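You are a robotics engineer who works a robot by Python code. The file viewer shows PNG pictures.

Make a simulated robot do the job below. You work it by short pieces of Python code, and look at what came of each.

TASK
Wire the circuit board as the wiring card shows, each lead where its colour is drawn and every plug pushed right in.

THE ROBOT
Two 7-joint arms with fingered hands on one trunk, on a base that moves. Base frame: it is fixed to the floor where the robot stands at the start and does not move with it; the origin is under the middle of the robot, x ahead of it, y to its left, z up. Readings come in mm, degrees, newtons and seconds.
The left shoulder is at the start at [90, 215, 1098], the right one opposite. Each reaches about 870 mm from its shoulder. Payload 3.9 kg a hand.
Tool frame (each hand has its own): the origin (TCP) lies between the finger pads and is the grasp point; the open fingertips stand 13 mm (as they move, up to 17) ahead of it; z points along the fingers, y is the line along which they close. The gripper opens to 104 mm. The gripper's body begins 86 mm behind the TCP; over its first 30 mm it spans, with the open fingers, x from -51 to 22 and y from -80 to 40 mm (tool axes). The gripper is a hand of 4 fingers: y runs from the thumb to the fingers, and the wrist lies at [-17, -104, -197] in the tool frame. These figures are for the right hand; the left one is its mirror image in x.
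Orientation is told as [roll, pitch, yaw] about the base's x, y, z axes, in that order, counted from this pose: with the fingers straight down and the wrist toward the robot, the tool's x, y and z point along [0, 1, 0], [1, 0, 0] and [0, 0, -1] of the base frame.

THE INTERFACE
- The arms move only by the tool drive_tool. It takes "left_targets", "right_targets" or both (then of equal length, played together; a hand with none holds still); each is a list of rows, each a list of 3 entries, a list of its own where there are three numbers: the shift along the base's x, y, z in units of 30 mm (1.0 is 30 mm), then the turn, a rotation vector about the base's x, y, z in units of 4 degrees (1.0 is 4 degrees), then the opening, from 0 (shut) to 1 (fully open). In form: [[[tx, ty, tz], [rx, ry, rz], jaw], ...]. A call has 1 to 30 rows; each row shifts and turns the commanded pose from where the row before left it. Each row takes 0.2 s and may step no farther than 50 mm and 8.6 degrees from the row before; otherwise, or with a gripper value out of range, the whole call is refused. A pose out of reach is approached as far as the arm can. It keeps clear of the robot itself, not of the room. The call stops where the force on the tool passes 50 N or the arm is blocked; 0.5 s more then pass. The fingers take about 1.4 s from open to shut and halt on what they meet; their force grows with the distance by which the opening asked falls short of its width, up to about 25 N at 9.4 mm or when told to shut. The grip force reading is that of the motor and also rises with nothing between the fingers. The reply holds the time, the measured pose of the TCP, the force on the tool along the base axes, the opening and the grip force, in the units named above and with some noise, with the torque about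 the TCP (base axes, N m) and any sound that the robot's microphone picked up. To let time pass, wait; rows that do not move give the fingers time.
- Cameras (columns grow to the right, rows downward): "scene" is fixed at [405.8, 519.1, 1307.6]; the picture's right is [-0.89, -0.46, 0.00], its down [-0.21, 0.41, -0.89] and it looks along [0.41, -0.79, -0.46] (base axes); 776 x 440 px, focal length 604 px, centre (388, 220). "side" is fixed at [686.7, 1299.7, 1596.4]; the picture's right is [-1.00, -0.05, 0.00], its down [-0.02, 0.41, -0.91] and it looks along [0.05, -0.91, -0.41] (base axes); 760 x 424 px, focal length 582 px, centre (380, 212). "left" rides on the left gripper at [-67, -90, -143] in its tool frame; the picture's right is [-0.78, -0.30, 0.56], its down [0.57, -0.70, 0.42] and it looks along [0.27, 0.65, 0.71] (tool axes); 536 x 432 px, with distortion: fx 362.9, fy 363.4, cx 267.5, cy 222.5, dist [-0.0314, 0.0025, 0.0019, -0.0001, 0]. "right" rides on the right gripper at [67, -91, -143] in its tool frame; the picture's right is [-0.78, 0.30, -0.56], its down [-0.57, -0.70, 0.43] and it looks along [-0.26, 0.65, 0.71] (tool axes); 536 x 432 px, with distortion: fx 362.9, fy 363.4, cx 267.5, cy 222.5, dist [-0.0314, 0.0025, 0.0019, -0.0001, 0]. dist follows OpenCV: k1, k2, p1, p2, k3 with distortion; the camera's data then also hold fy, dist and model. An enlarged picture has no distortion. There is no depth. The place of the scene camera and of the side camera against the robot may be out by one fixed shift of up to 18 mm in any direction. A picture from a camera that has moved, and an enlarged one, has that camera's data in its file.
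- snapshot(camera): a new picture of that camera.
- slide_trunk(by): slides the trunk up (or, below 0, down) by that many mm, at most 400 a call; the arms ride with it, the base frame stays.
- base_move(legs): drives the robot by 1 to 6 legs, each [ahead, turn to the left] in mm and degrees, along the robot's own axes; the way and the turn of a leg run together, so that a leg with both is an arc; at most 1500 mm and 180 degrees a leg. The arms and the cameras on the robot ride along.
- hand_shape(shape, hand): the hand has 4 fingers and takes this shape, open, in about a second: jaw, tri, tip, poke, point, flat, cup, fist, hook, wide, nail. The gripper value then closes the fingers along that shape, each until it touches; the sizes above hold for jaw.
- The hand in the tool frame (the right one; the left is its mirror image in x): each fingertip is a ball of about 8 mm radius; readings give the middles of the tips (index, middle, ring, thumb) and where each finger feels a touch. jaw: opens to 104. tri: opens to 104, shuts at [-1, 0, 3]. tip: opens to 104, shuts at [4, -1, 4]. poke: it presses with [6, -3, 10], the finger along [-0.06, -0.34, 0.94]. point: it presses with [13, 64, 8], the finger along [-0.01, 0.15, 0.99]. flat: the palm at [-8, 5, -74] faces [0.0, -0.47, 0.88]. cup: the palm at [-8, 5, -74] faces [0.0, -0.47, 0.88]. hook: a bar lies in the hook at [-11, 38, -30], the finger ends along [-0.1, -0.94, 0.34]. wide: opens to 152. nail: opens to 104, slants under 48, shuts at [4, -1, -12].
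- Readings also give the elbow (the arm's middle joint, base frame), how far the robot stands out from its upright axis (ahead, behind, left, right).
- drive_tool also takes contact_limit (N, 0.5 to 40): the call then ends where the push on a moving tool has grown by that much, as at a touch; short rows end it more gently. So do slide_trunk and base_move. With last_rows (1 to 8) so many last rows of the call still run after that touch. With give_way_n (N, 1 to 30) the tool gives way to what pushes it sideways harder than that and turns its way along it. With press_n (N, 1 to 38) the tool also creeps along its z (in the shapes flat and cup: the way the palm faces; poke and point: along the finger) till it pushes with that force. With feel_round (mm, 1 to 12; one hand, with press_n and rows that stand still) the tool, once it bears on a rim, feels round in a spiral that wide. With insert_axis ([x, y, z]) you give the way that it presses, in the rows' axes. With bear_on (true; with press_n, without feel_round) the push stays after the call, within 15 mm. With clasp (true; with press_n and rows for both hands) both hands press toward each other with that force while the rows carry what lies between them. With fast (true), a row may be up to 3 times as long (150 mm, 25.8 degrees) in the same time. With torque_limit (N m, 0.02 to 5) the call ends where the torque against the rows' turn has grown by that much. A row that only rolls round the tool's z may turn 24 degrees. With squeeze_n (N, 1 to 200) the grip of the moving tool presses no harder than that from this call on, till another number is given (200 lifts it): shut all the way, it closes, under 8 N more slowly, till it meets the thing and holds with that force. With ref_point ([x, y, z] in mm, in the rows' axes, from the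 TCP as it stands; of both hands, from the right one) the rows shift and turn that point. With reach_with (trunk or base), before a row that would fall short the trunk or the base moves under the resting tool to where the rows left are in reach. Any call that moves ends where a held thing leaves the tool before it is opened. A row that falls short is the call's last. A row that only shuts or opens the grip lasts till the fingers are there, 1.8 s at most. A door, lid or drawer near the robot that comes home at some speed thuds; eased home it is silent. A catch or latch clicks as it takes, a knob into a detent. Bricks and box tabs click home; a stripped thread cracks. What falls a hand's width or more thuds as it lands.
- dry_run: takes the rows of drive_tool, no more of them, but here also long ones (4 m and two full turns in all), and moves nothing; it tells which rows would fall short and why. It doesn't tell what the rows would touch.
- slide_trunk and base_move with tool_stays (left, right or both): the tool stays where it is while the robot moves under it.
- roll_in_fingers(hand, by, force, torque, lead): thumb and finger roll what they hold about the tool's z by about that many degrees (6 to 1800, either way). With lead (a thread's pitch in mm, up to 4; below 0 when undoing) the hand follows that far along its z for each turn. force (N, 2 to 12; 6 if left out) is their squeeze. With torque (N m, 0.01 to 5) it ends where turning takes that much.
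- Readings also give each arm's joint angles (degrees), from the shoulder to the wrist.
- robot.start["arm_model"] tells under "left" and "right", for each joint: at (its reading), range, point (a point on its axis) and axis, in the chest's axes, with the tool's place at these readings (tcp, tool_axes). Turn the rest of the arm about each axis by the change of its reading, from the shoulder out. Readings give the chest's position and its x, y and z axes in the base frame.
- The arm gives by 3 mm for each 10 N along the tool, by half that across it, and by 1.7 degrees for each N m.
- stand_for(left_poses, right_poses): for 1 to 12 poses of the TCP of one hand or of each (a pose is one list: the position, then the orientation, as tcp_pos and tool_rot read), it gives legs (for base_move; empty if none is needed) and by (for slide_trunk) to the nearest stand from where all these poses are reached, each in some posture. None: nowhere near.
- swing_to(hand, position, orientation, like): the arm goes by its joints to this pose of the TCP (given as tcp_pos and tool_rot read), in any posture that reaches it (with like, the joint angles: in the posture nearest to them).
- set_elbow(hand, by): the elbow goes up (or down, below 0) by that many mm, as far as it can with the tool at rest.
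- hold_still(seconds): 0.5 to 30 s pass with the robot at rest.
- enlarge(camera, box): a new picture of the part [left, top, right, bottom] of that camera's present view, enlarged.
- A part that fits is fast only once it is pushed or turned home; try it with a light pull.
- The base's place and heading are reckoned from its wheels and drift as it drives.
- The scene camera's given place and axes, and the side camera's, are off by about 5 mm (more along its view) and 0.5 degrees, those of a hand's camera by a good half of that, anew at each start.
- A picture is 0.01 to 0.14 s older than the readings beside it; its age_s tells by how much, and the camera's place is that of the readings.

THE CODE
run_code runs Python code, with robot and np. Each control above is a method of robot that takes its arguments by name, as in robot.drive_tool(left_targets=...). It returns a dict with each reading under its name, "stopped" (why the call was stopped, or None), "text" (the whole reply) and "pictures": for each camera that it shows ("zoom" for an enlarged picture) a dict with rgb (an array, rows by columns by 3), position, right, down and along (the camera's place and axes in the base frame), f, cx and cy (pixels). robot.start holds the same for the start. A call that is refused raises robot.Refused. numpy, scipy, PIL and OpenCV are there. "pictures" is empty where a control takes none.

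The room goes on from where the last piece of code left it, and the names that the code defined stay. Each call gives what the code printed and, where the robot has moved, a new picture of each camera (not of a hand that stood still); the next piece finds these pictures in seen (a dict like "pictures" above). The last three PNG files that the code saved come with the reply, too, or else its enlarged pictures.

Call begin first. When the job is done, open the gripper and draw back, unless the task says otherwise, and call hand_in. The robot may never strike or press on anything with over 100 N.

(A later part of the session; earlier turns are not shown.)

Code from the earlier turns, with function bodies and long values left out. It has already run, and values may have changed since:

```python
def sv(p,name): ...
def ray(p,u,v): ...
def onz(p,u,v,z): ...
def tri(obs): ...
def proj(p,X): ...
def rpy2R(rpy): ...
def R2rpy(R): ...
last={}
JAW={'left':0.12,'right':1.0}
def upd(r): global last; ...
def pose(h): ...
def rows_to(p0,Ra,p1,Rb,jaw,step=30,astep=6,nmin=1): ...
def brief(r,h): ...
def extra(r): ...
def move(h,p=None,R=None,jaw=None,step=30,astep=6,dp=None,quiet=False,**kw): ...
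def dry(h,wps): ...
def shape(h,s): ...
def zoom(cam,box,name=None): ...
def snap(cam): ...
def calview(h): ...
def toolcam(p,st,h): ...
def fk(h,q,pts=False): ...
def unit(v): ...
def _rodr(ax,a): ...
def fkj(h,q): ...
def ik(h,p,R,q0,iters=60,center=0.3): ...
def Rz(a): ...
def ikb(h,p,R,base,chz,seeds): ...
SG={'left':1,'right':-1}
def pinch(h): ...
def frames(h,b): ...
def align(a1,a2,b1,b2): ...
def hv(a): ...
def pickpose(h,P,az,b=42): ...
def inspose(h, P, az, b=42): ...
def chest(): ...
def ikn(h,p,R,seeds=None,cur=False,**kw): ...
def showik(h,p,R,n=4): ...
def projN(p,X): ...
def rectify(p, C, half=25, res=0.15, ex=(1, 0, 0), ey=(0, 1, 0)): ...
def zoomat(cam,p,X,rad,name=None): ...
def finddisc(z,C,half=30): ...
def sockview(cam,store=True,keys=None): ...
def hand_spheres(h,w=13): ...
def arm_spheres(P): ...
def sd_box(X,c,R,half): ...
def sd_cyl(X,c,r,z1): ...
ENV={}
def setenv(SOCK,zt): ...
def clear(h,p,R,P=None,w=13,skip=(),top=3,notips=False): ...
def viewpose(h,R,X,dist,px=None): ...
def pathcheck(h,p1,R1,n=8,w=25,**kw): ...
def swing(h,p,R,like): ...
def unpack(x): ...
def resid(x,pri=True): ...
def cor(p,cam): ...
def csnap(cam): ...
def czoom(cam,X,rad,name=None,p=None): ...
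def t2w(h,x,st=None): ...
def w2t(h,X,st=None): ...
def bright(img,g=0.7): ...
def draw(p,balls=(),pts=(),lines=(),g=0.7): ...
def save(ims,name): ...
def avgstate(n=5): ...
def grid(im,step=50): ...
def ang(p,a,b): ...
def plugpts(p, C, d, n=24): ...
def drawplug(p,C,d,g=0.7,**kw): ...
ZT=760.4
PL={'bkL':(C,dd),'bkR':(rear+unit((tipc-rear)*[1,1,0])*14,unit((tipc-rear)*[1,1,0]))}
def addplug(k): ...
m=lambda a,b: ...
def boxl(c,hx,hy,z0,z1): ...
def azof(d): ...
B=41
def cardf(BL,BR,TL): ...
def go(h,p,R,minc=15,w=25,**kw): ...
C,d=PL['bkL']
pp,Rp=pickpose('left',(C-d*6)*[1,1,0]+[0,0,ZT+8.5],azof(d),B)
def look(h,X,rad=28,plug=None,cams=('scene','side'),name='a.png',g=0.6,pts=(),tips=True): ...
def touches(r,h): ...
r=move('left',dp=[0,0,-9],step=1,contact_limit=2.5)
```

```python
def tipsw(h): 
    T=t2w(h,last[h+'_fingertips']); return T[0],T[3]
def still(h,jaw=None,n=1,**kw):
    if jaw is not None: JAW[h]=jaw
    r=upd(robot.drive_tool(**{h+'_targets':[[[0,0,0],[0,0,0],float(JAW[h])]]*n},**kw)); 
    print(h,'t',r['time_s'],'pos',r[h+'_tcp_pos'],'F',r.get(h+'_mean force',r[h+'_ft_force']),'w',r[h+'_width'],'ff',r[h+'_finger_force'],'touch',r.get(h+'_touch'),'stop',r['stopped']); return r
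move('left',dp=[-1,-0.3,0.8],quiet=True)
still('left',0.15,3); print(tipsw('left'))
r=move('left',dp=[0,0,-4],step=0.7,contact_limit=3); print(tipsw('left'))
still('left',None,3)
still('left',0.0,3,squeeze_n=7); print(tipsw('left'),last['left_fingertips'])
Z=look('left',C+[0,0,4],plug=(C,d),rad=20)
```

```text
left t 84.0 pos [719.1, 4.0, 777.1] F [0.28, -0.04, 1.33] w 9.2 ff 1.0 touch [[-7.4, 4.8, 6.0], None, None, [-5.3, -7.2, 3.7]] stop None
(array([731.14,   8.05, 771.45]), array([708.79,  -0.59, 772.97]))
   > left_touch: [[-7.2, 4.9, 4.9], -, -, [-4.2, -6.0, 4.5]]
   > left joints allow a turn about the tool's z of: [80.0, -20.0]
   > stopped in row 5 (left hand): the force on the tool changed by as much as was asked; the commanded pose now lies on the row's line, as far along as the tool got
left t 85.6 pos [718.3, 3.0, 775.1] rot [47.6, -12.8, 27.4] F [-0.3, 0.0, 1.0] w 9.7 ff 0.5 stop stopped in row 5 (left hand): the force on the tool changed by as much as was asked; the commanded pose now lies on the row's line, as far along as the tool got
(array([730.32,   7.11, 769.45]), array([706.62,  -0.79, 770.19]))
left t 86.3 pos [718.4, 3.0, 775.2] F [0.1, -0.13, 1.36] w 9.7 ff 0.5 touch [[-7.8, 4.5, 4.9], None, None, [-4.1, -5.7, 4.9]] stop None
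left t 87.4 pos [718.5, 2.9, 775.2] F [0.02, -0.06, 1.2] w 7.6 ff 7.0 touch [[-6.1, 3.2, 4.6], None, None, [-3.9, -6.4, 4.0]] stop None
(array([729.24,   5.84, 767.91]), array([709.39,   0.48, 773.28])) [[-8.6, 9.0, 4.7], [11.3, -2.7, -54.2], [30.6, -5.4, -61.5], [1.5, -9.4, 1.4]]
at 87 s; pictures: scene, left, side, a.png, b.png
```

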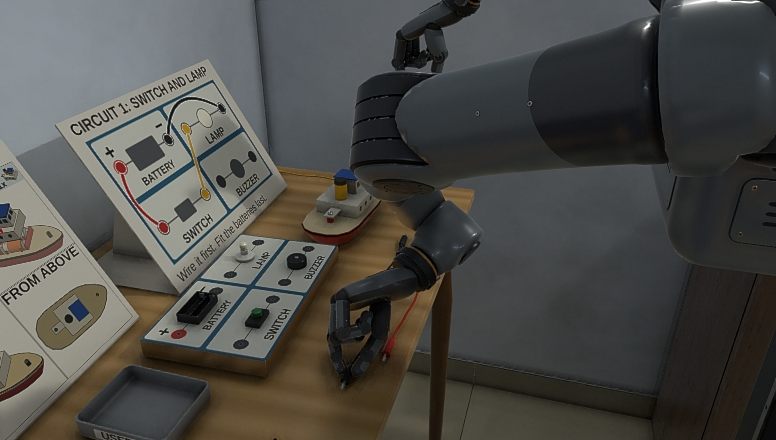

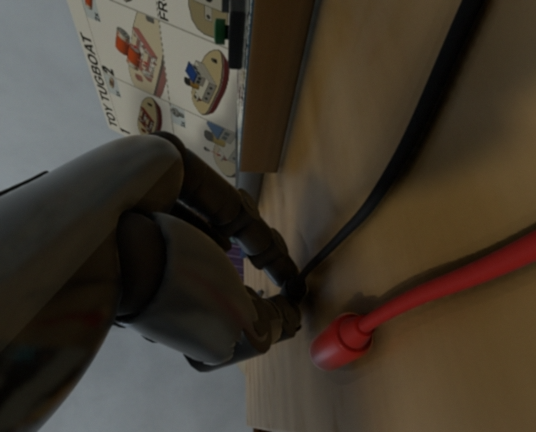

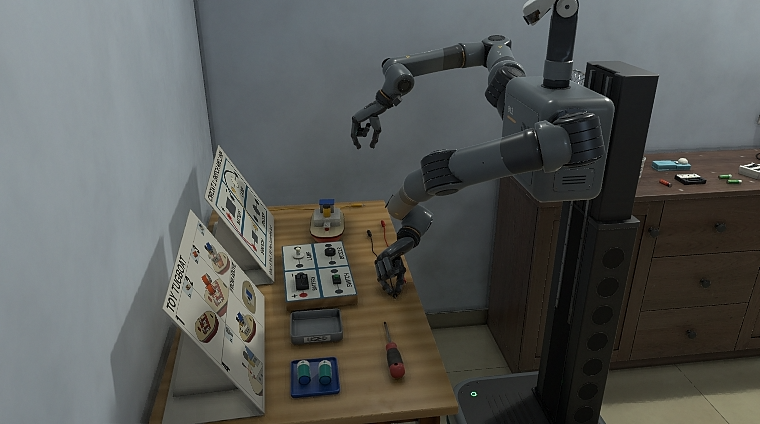

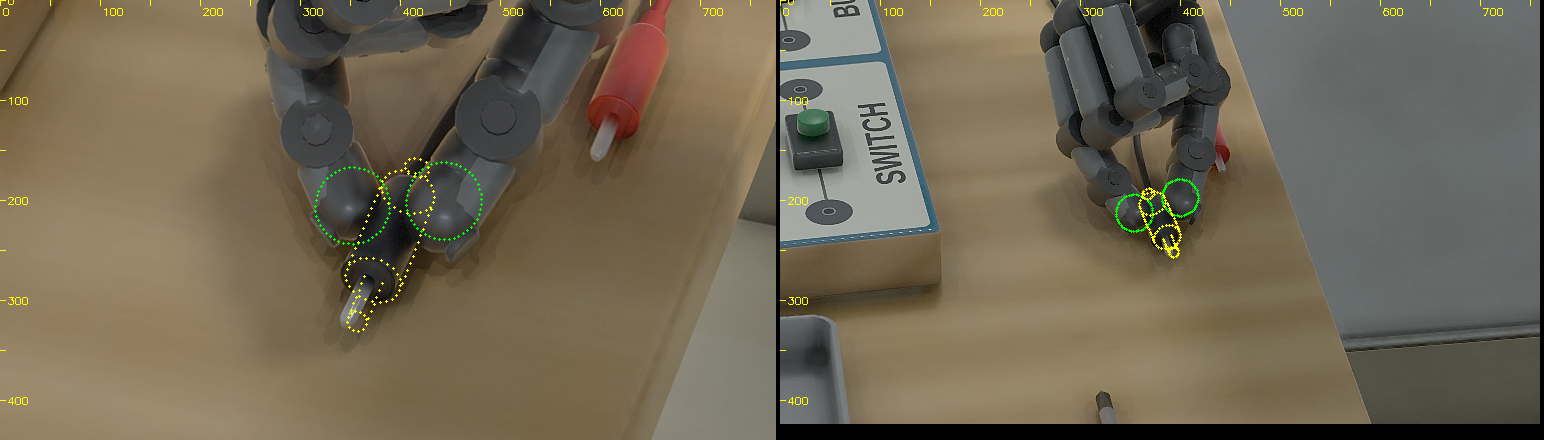

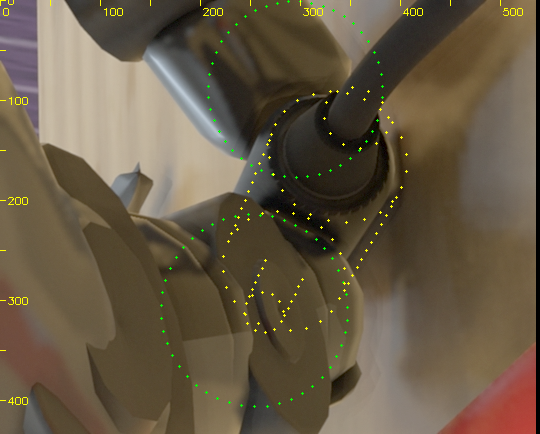

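```python
r=move('left',dp=[0,-4,20],step=4)
still('left',None,3); print(last['left_fingertips'])
Z=look('left',sum(tipsw('left'))/2+d*8,rad=24)
```

```text
> left joints allow a turn about the tool's z of: [80.0, -20.0]
   > stopped in row 6 (left hand): the held thing left the tool; the commanded pose is now the measured one
left t 89.0 pos [718.7, 0.2, 790.3] rot [47.6, -12.8, 27.4] F [1.3, 0.5, -0.2] w 0.2 ff 4.4 stop stopped in row 6 (left hand): the held thing left the tool; the commanded pose is now the measured one
left t 90.1 pos [718.7, 0.0, 790.4] F [0.18, 0.1, 0.05] w 0.2 ff 7.8 touch None stop None
[[-7.5, 3.8, 3.7], [11.0, -3.2, -56.6], [29.8, -5.7, -62.4], [1.1, -4.7, 2.4]]
at 90 s; pictures: scene, left, side, a.png, b.png
```

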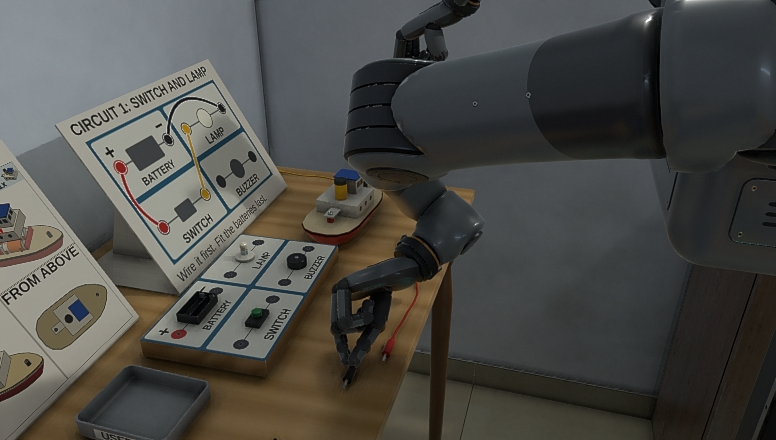

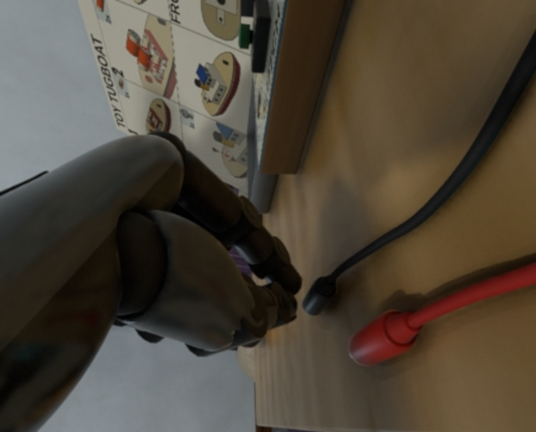

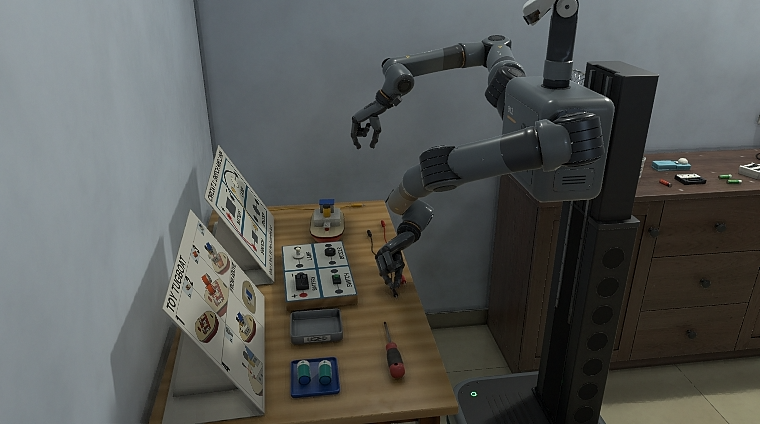

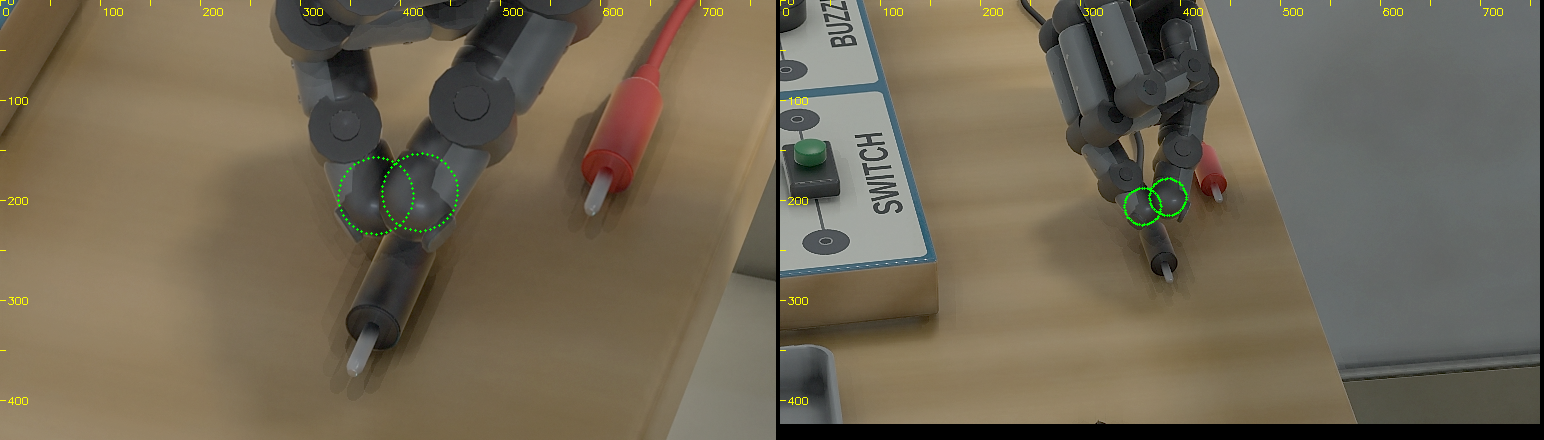

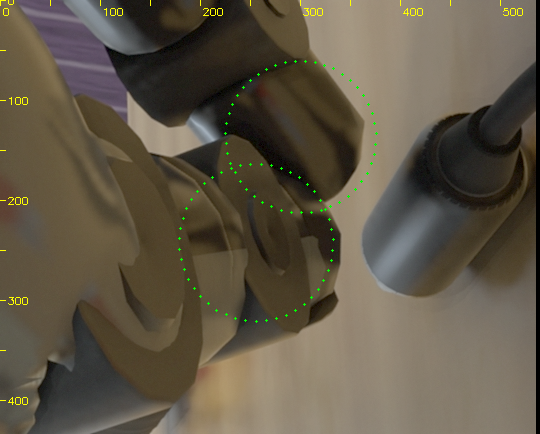

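```python
still('left',0.22,2)
move('left',dp=[0,0,12],quiet=True)
z=czoom('scene',C,28); save(grid(drawplug(z,C,d)),'a.png')
def pickpose2(h,P,az,tilt=52,gy=-0.15,skew=22):
    s=SG[h]; c=np.array([-4.0*s,-0.7,3.5]); gz=np.cos(np.radians(tilt)); g=np.array([-s*np.sqrt(1-gz*gz-gy*gy),gy,gz])
    y=np.array([-s*np.sin(np.radians(skew)),np.cos(np.radians(skew)),0.05]); dd=unit(np.cross(g,y)); dd*=np.sign(dd[2])
    R=align(g,dd,[0,0,-1],hv(az)); return np.array(P)-R@c,R,dd
pp,Rp,dt=pickpose2('left',(C-d*5)*[1,1,0]+[0,0,ZT+8.5],azof(d)); print(pp,R2rpy(Rp),dt)
print(clear('left',pp,Rp,w=20,notips=True)); print('cam',pp+Rp@[-67,-92,-148]); showik('left',pp,Rp)
```

```text
left t 91.3 pos [718.7, 0.0, 790.4] F [-0.1, 0.02, 0.19] w 21.7 ff 0.1 touch None stop None
[719.37   3.56 774.25] [51.49 -8.63 27.27] [0.59 0.19 0.79]
[(4.7, 'table', 'thumb'), (47.9, 'board', 'index'), (79.5, 'sw', 'index')]
cam [ 705.39 -180.86  799.74]
   13 [  87.   -8. -122.   59. -111.  102.  -87.] elb [ 610.   34. 1152.] wr [ 675. -180.  893.]
   7 [  11.  -16.  -48.   59.  -64. -104.   53.] elb [404.  23. 941.] wr [ 675. -181.  893.]
   7 [   7.  -16.  -40.   81.  105.  103. -149.] elb [392.  25. 937.] wr [ 675. -180.  893.]
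at 92 s; pictures: scene, left, side, a.png
```

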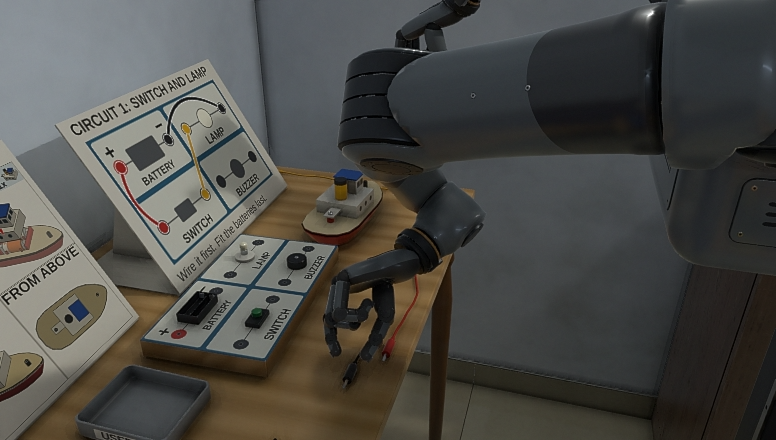

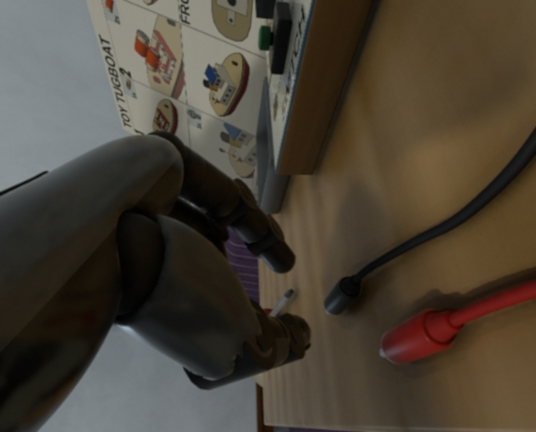

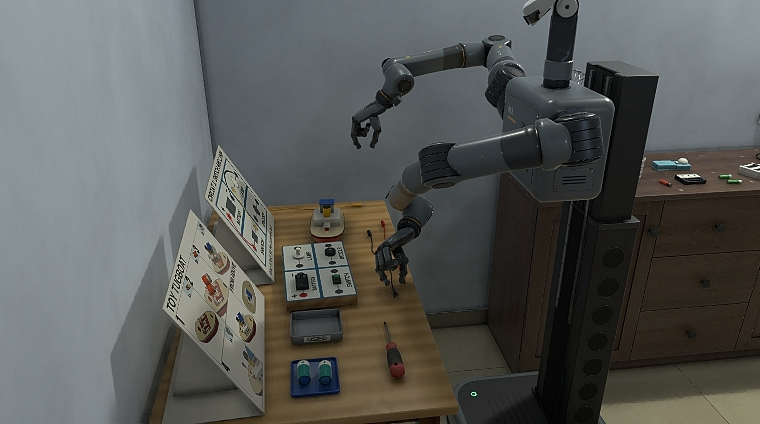

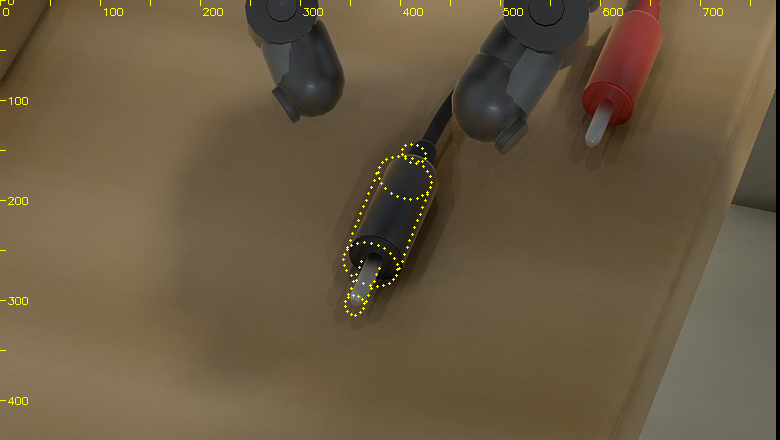

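```python
C=C+[-0.6,-2,0]; PL['bkL']=(C,d)
pp,Rp,dt=pickpose2('left',(C-d*5)*[1,1,0]+[0,0,ZT+8.5],azof(d))
move('left',pp+[0,0,12],Rp,jaw=0.19,step=8,quiet=True)
move('left',pp+[0,0,5],Rp,step=4,quiet=True,contact_limit=3)
print(last['left_tcp_pos'],tipsw('left'))
r=still('left',None,8,press_n=4,insert_axis=[0,0,-1]); extra(r); print(tipsw('left'))
r=still('left',0.0,4,press_n=4,insert_axis=[0,0,-1],squeeze_n=3); extra(r); print(tipsw('left'),last['left_fingertips'])
Z=look('left',C+[0,0,4],plug=(C,d),rad=20)
```

```text
[718.1, 2.3, 779.0] (array([734.63,   8.33, 772.98]), array([701.32,  -4.11, 774.64]))
left t 95.6 pos [720.2, 1.7, 775.1] F [0.48, -0.6, 2.15] w 18.9 ff 0.1 touch [[-12.4, 17.9, 13.8], None, None, None] stop None
   > left_mean force: [0.48, -0.6, 2.15]
   > left_touch: [[-12.4, 17.9, 13.8], -, -, -]
   > right_mean force: [-0.22, 0.1, 0.1]
   > left joints allow a turn about the tool's z of: [80.0, -20.0]
(array([736.74,   7.77, 769.14]), array([703.45,  -4.73, 770.68]))
left t 97.2 pos [720.2, 2.7, 776.2] F [0.95, 0.96, 4.24] w 1.5 ff 3.0 touch [[-9.3, 8.6, 9.9], None, None, [-3.4, -4.7, 5.3]] stop None
   > left_mean force: [0.95, 0.96, 4.24]
   > left_touch: [[-9.3, 8.6, 9.9], -, -, [-3.4, -4.7, 5.3]]
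   > right_mean force: [-0.04, -0.33, -0.08]
   > left joints allow a turn about the tool's z of: [80.0, -20.0]
(array([730.42,   6.58, 768.5 ]), array([710.78,   1.53, 774.14])) [[-8.1, 9.5, 4.8], [10.7, -4.1, -50.6], [29.8, -7.4, -59.0], [1.6, -9.1, 3.0]]
at 97 s; pictures: scene, left, side, a.png, b.png
```

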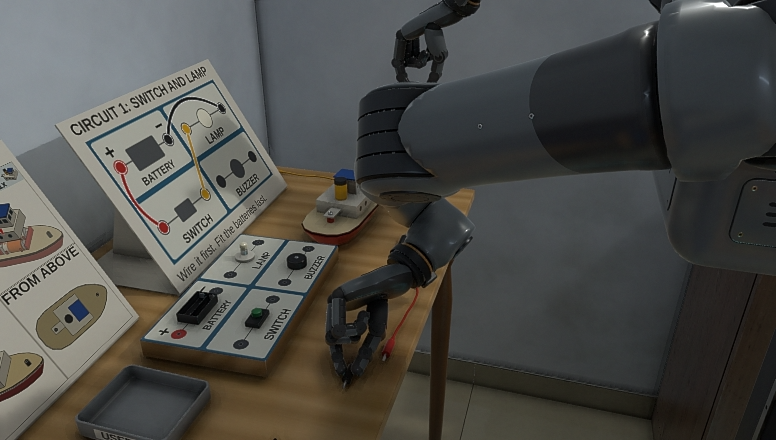

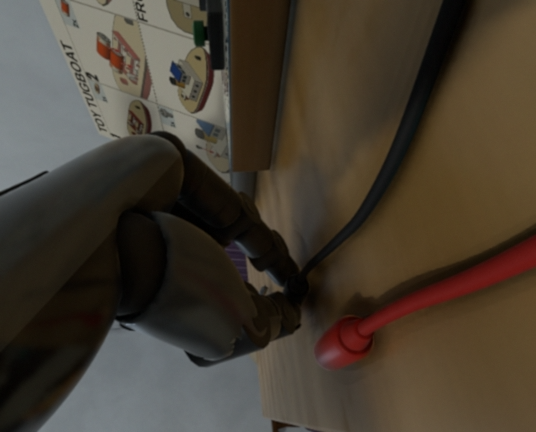

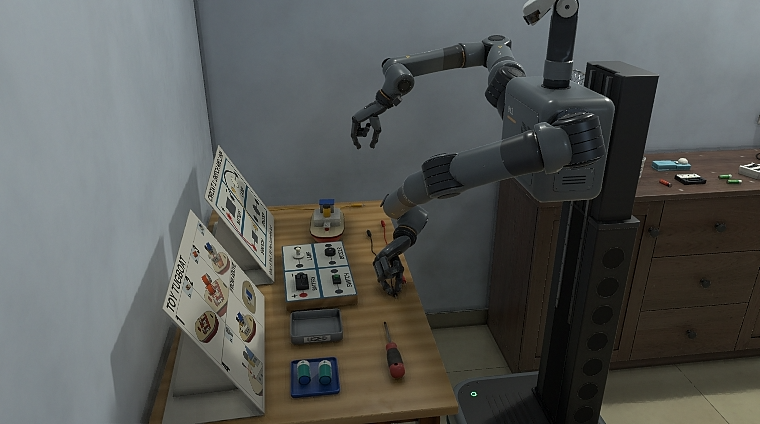

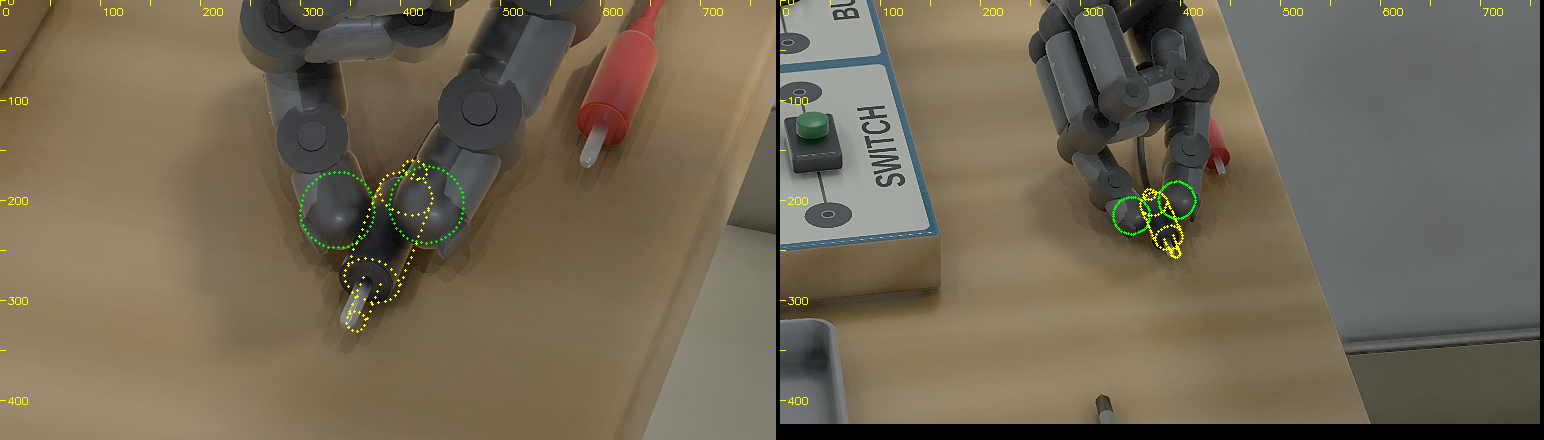

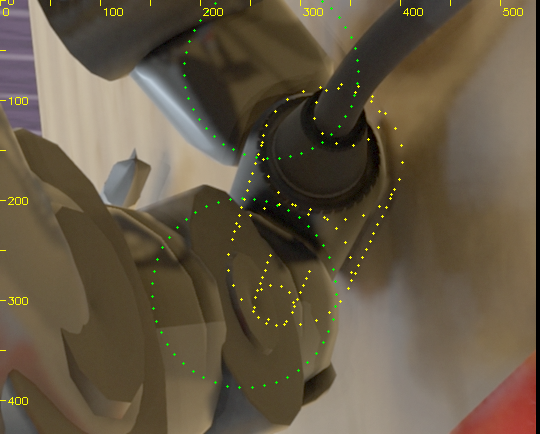

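```python
still('left',0.2,2)
move('left',dp=[0,0,6],quiet=True)
pp,Rp,dt=pickpose2('left',(C-d*4)*[1,1,0]+[0,0,ZT+8.5],azof(d),tilt=50,gy=-0.34,skew=25)
print(clear('left',pp,Rp,w=20,notips=True),'cam',pp+Rp@[-67,-92,-148]); 
move('left',pp+[0,0,9],Rp,step=8,astep=3,quiet=True,contact_limit=3)
print(last['left_tcp_pos'],tipsw('left'))
r=still('left',None,12,press_n=4,insert_axis=[0,0,-1]); print(tipsw('left'))
r=still('left',0.13,10,press_n=5,insert_axis=[0,0,-1],squeeze_n=1.5); print(tipsw('left'),last['left_fingertips'])
r=still('left',None,10,press_n=5,insert_axis=[0,0,-1]); print(tipsw('left'),last['left_fingertips'])
Z=look('left',C+[0,0,4],plug=(C,d),rad=20)
```

```text
left t 99.1 pos [720.3, 2.5, 776.1] F [-0.07, 0.17, 0.51] w 19.6 ff 0.0 touch None stop None
[(0.3, 'table', 'thumb'), (54.8, 'board', 'index'), (86.6, 'sw', 'index')] cam [ 705.61 -183.11  791.99]
[718.5, 1.3, 782.9] (array([735.72,   9.04, 780.9 ]), array([702.61,  -5.15, 774.04]))
left t 104.1 pos [718.6, 1.9, 777.4] F [-0.48, -0.2, 2.9] w 20.5 ff 0.0 touch [None, None, None, [-3.2, -22.3, 13.5]] stop None
(array([735.78,   9.69, 775.3 ]), array([702.62,  -4.56, 769.  ]))
left t 111.1 pos [718.8, 1.7, 777.3] F [-0.76, -0.4, 2.88] w 20.7 ff 1.4 touch [None, None, None, [-1.6, -21.0, 13.2]] stop None
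(array([734.67,   7.97, 774.85]), array([703.79,  -4.75, 770.69])) [[-7.7, 15.0, 3.6], [10.1, -3.8, -48.8], [29.8, -6.0, -57.4], [0.9, -17.5, 1.9]]
left t 113.4 pos [718.1, 1.7, 776.1] F [-0.94, -0.86, 3.84] w 20.6 ff 1.3 touch [None, None, None, [-2.2, -19.9, 11.5]] stop None
(array([733.96,   7.99, 773.62]), array([703.07,  -4.3 , 770.38])) [[-7.7, 15.0, 3.6], [10.1, -3.8, -48.8], [29.8, -6.0, -57.4], [1.7, -17.0, 1.7]]
at 114 s; pictures: scene, left, side, a.png, b.png
```

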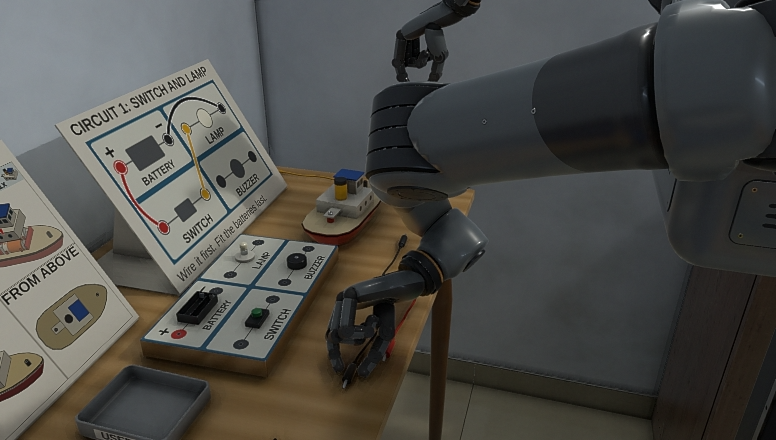

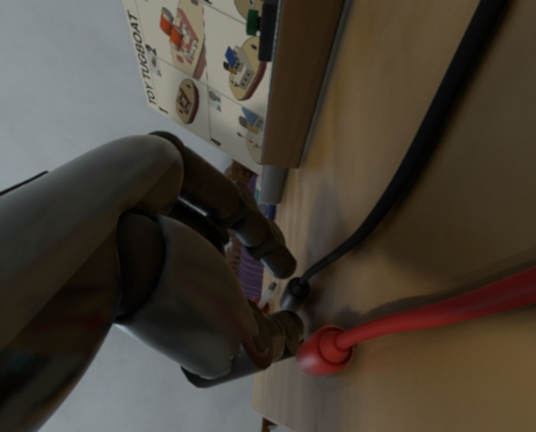

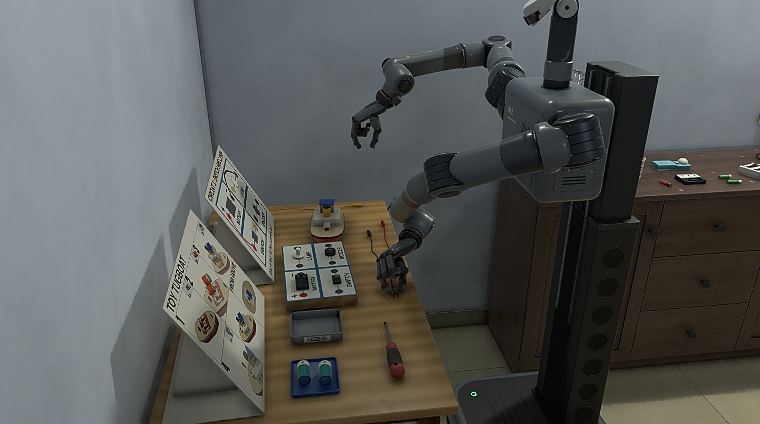

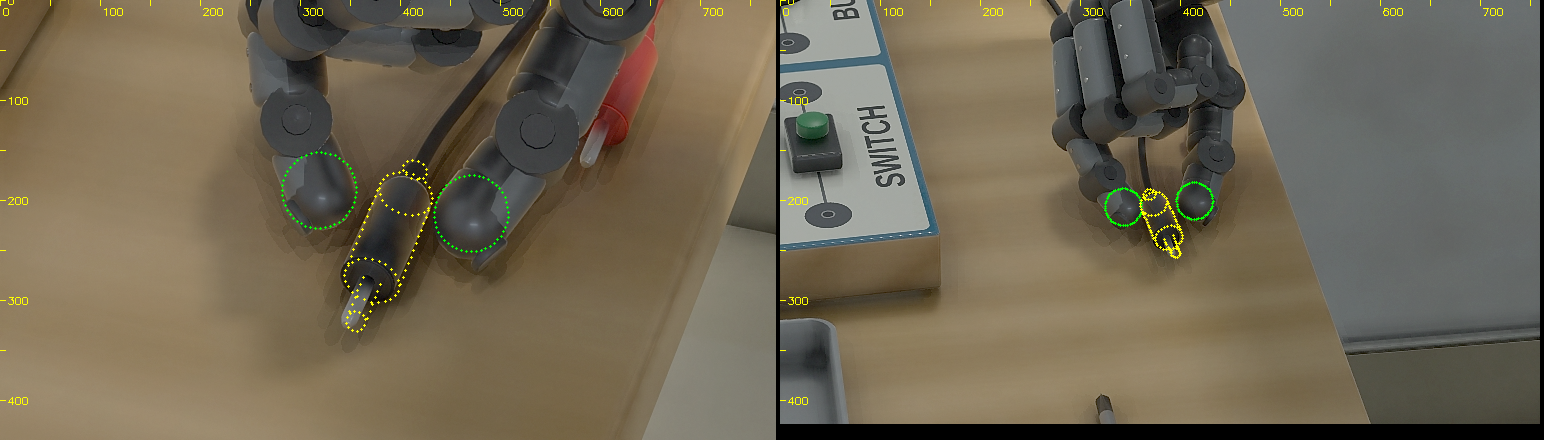

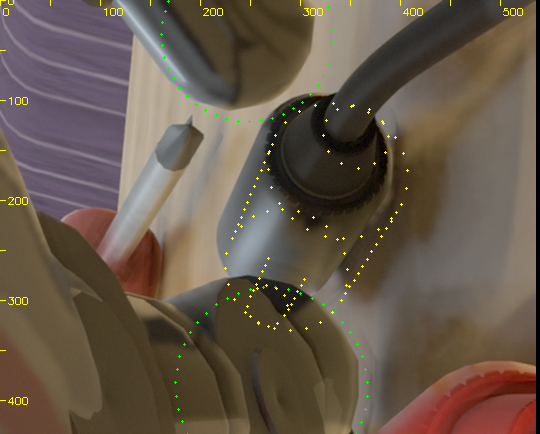

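```python
r=still('left',0.0,6,press_n=4,insert_axis=[0,0,-1],squeeze_n=3.5); print(tipsw('left'),last['left_fingertips'])
r=still('left',None,10,press_n=5,insert_axis=[0,0,-1]); print(tipsw('left'),last['left_fingertips'])
Z=look('left',C+[0,0,4],plug=(C,d),rad=20)
```

```text
left t 119.0 pos [718.1, 1.1, 775.3] F [-1.14, -0.28, 3.45] w 9.8 ff 3.5 touch [[-5.6, 4.1, 5.5], None, None, [-2.3, -12.6, 10.6]] stop None
(array([730.32,   5.32, 770.97]), array([707.97,  -3.15, 770.44])) [[-7.9, 10.4, 3.9], [10.9, -4.4, -53.1], [29.2, -6.1, -59.9], [0.4, -11.9, 1.6]]
left t 121.2 pos [718.4, 1.2, 774.9] F [-0.18, -0.35, 4.71] w 8.8 ff 3.8 touch [[-6.3, 4.0, 4.2], None, None, [-2.6, -9.9, 7.3]] stop None
(array([729.52,   5.5 , 770.22]), array([707.53,  -1.92, 769.95])) [[-7.5, 9.4, 4.4], [10.9, -4.4, -53.1], [29.2, -6.1, -59.9], [1.3, -12.0, 2.6]]
at 121 s; pictures: scene, left, side, a.png, b.png
```

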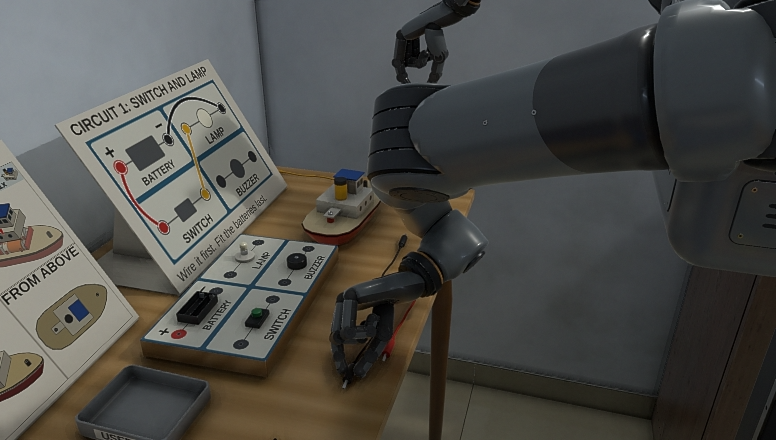

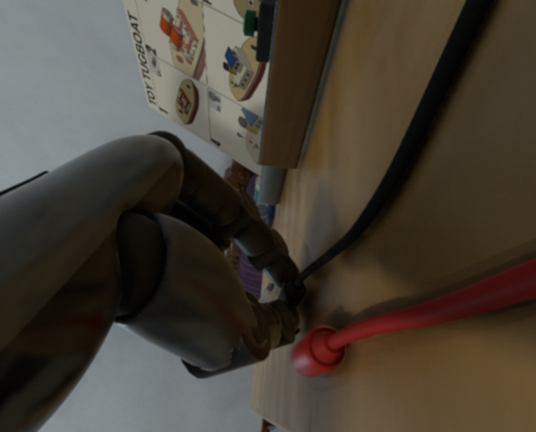

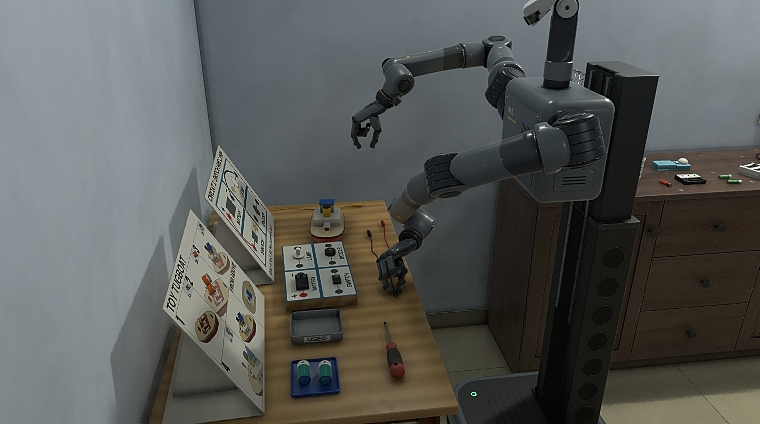

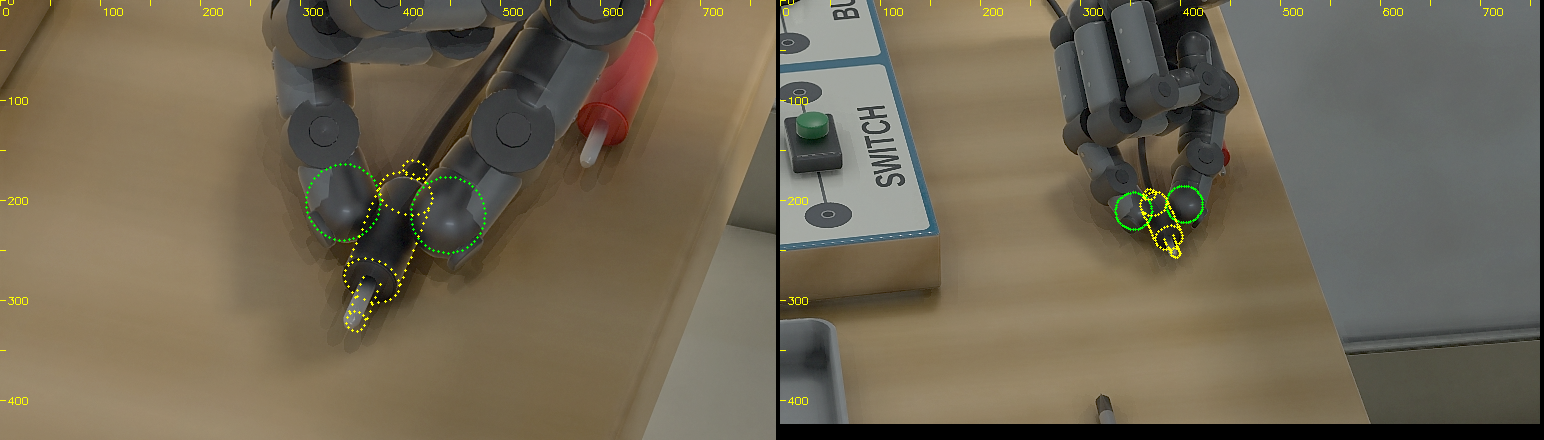

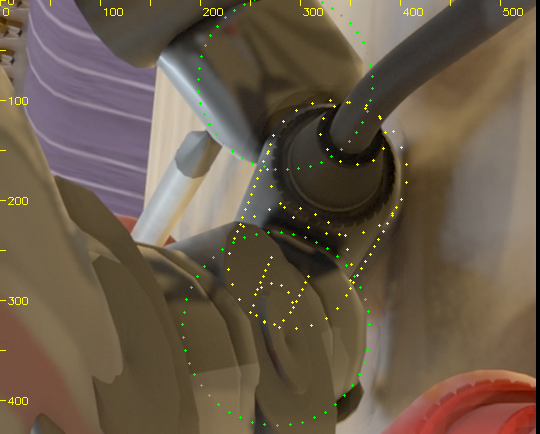

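```python
r=move('left',dp=[0,-1,8],step=2); print(last['left_fingertips'],last.get('left_touch'))
if not r['stopped']:
    for i in range(3): still('left',None,5)
Z=look('left',sum(tipsw('left'))/2+d*8,rad=22)
```

```text
> left_touch: [[-6.8, 2.5, 5.0], -, -, [-5.0, -6.3, 5.5]]
   > left joints allow a turn about the tool's z of: [90.0, -10.0]
left t 122.7 pos [719.6, 1.8, 780.8] rot [46.9, -20.3, 30.4] F [0.6, 0.2, -0.1] w 8.1 ff 2.9 stop None
[[-6.6, 8.3, 3.4], [10.9, -4.4, -53.1], [29.2, -6.1, -59.9], [0.5, -13.8, 2.8]] [[-6.8, 2.5, 5.0], None, None, [-5.0, -6.3, 5.5]]
left t 123.8 pos [719.6, 1.8, 780.6] F [-0.07, 0.05, -0.11] w 8.5 ff 2.8 touch [[-6.5, 2.1, 5.0], None, None, [-3.4, -6.5, 3.8]] stop None
left t 124.9 pos [719.6, 1.8, 780.6] F [0.19, -0.12, -0.11] w 7.5 ff 2.4 touch [[-7.4, 2.0, 5.1], None, None, [-5.3, -7.6, 4.7]] stop None
left t 126.0 pos [719.6, 1.8, 780.6] F [0.25, -0.27, -0.1] w 7.7 ff 3.0 touch [[-7.7, 2.3, 4.8], None, None, [-4.1, -6.4, 3.6]] stop None
at 126 s; pictures: scene, left, side, a.png, b.png
```

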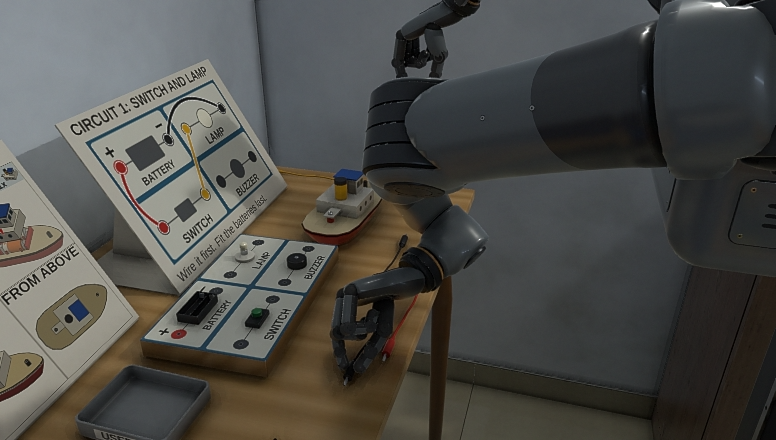

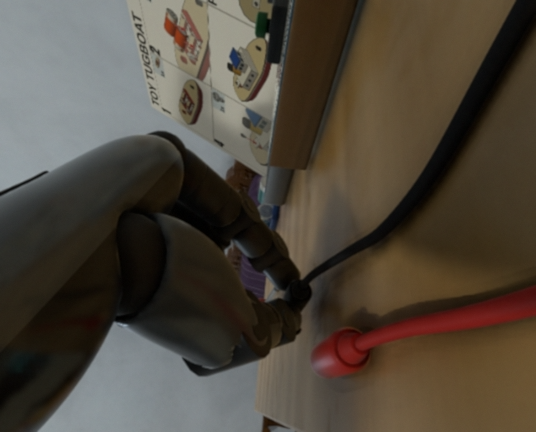

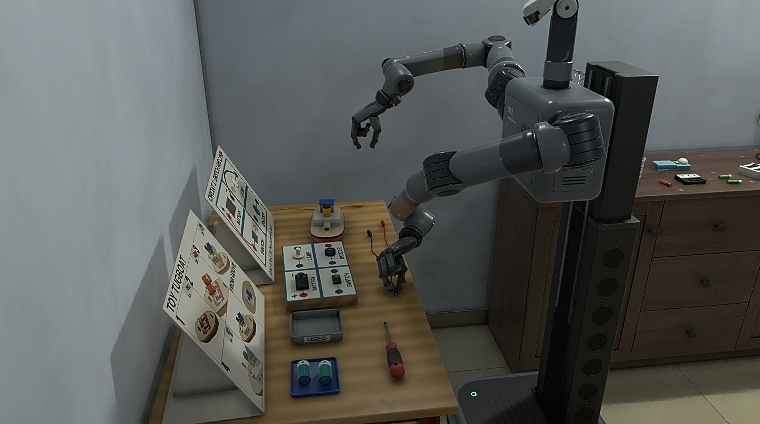

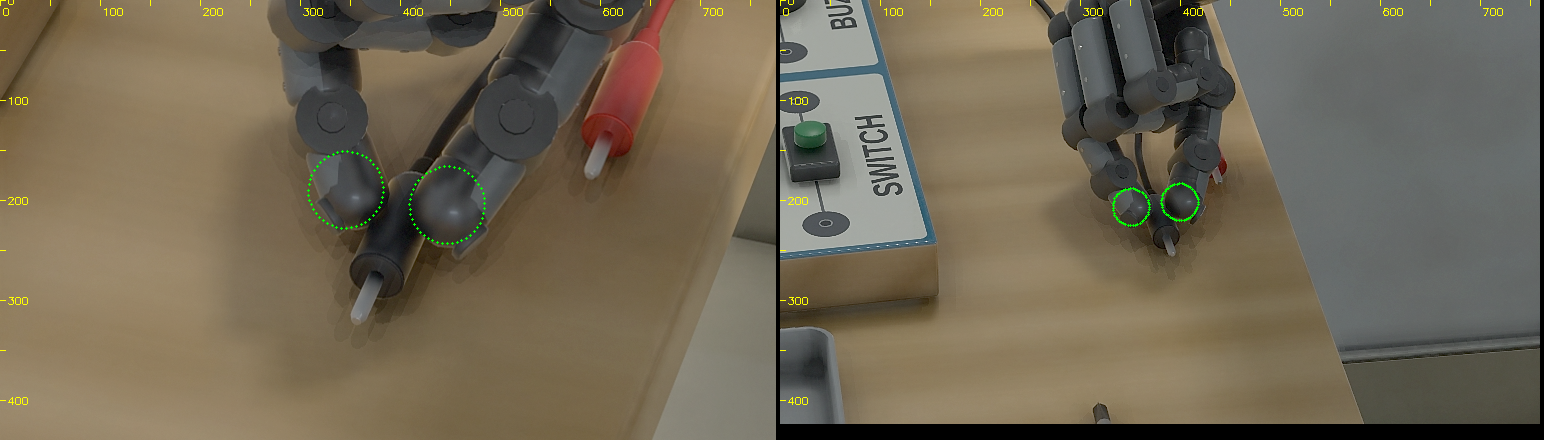

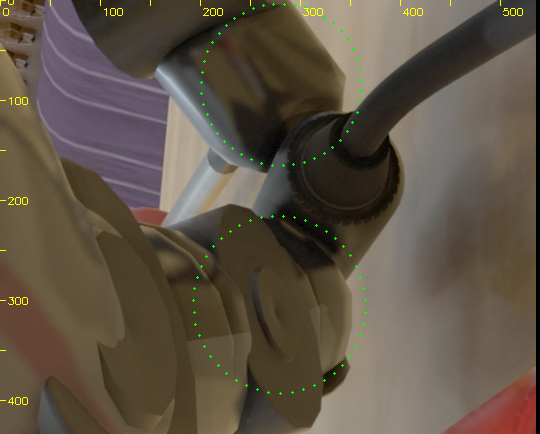

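```python
HB={'left':[255,255,344,327]}
def hz(h): return cor(zoom(h,HB[h]),h)
ims=[bright(hz('left')['rgb'],0.5)]
r=upd(robot.hold_still(seconds=15)); print(r['left_width'],r['left_finger_force'],r['left_fingertips'],r.get('left_touch'))
ims.append(bright(hz('left')['rgb'],0.5))
r=upd(robot.hold_still(seconds=15)); print(r['left_width'],r['left_finger_force'],r['left_fingertips'],r.get('left_touch'))
ims.append(bright(hz('left')['rgb'],0.5))
save([grid(i) for i in ims],'a.png')
```

```text
7.7 3.1 [[-6.6, 8.3, 3.4], [10.6, -3.9, -52.1], [29.2, -6.1, -59.9], [1.6, -12.4, 2.3]] [[-6.6, 1.9, 5.3], None, None, [-4.3, -7.1, 3.8]]
7.7 2.6 [[-6.6, 8.3, 3.4], [10.6, -3.9, -52.1], [29.2, -6.1, -59.9], [1.6, -12.4, 2.3]] [[-6.6, 1.6, 5.3], None, None, [-3.5, -6.6, 3.6]]
at 156 s; pictures: scene, side, a.png
```

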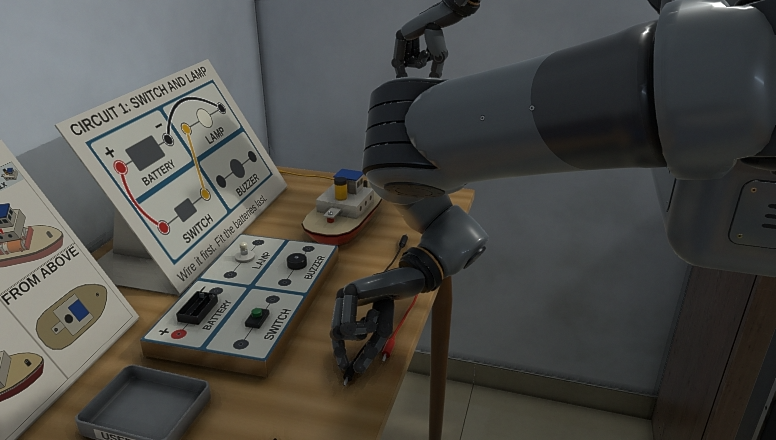

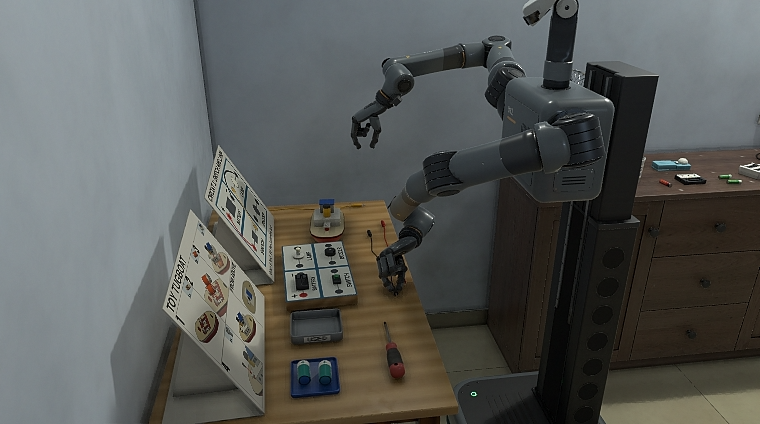

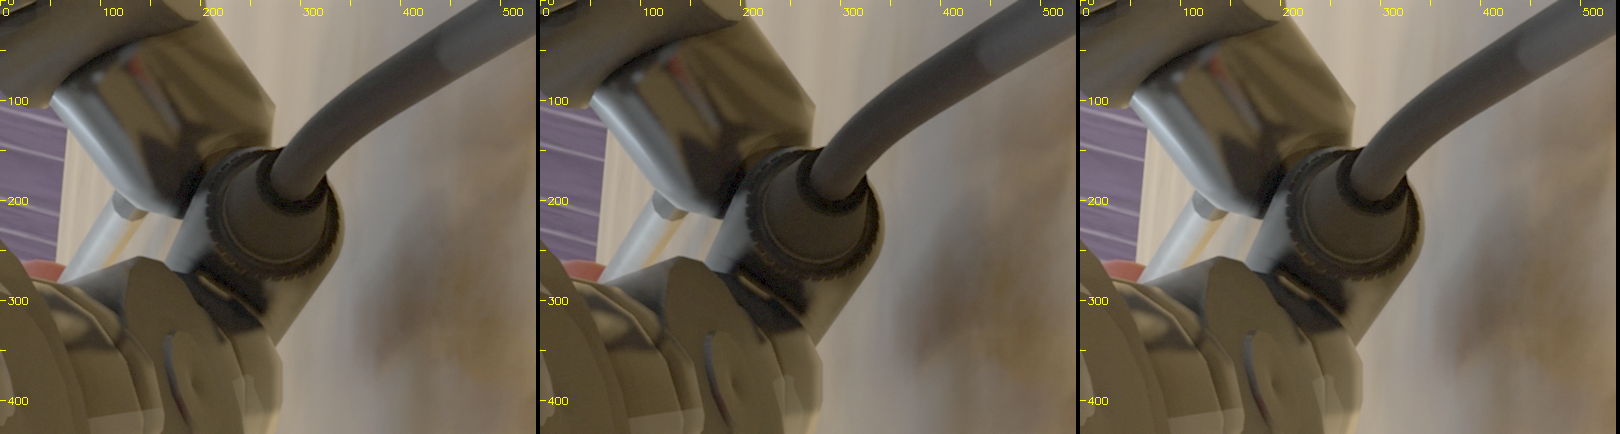

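```python
ims=[]
for s in (4.5,6):
    r=still('left',0.0,6,squeeze_n=s); print(r['left_fingertips']); ims.append(bright(hz('left')['rgb'],0.5))
    if r['stopped']: break
save([grid(i) for i in ims],'a.png')
```

```text
left t 157.3 pos [719.6, 1.8, 780.6] F [0.16, 0.13, -0.11] w 7.7 ff 3.0 touch [[-6.3, 2.6, 5.0], None, None, [-4.1, -7.2, 4.2]] stop None
[[-6.6, 8.3, 3.4], [10.6, -3.9, -52.1], [29.2, -6.1, -59.9], [1.6, -12.4, 2.3]]
left t 158.6 pos [719.6, 1.8, 780.6] F [0.26, 0.08, -0.27] w 7.7 ff 2.9 touch [[-6.8, 2.9, 4.9], None, None, [-3.4, -7.1, 3.5]] stop None
[[-6.6, 8.3, 3.4], [10.6, -3.9, -52.1], [29.2, -6.1, -59.9], [1.6, -12.4, 2.3]]
at 159 s; pictures: scene, side, a.png
```

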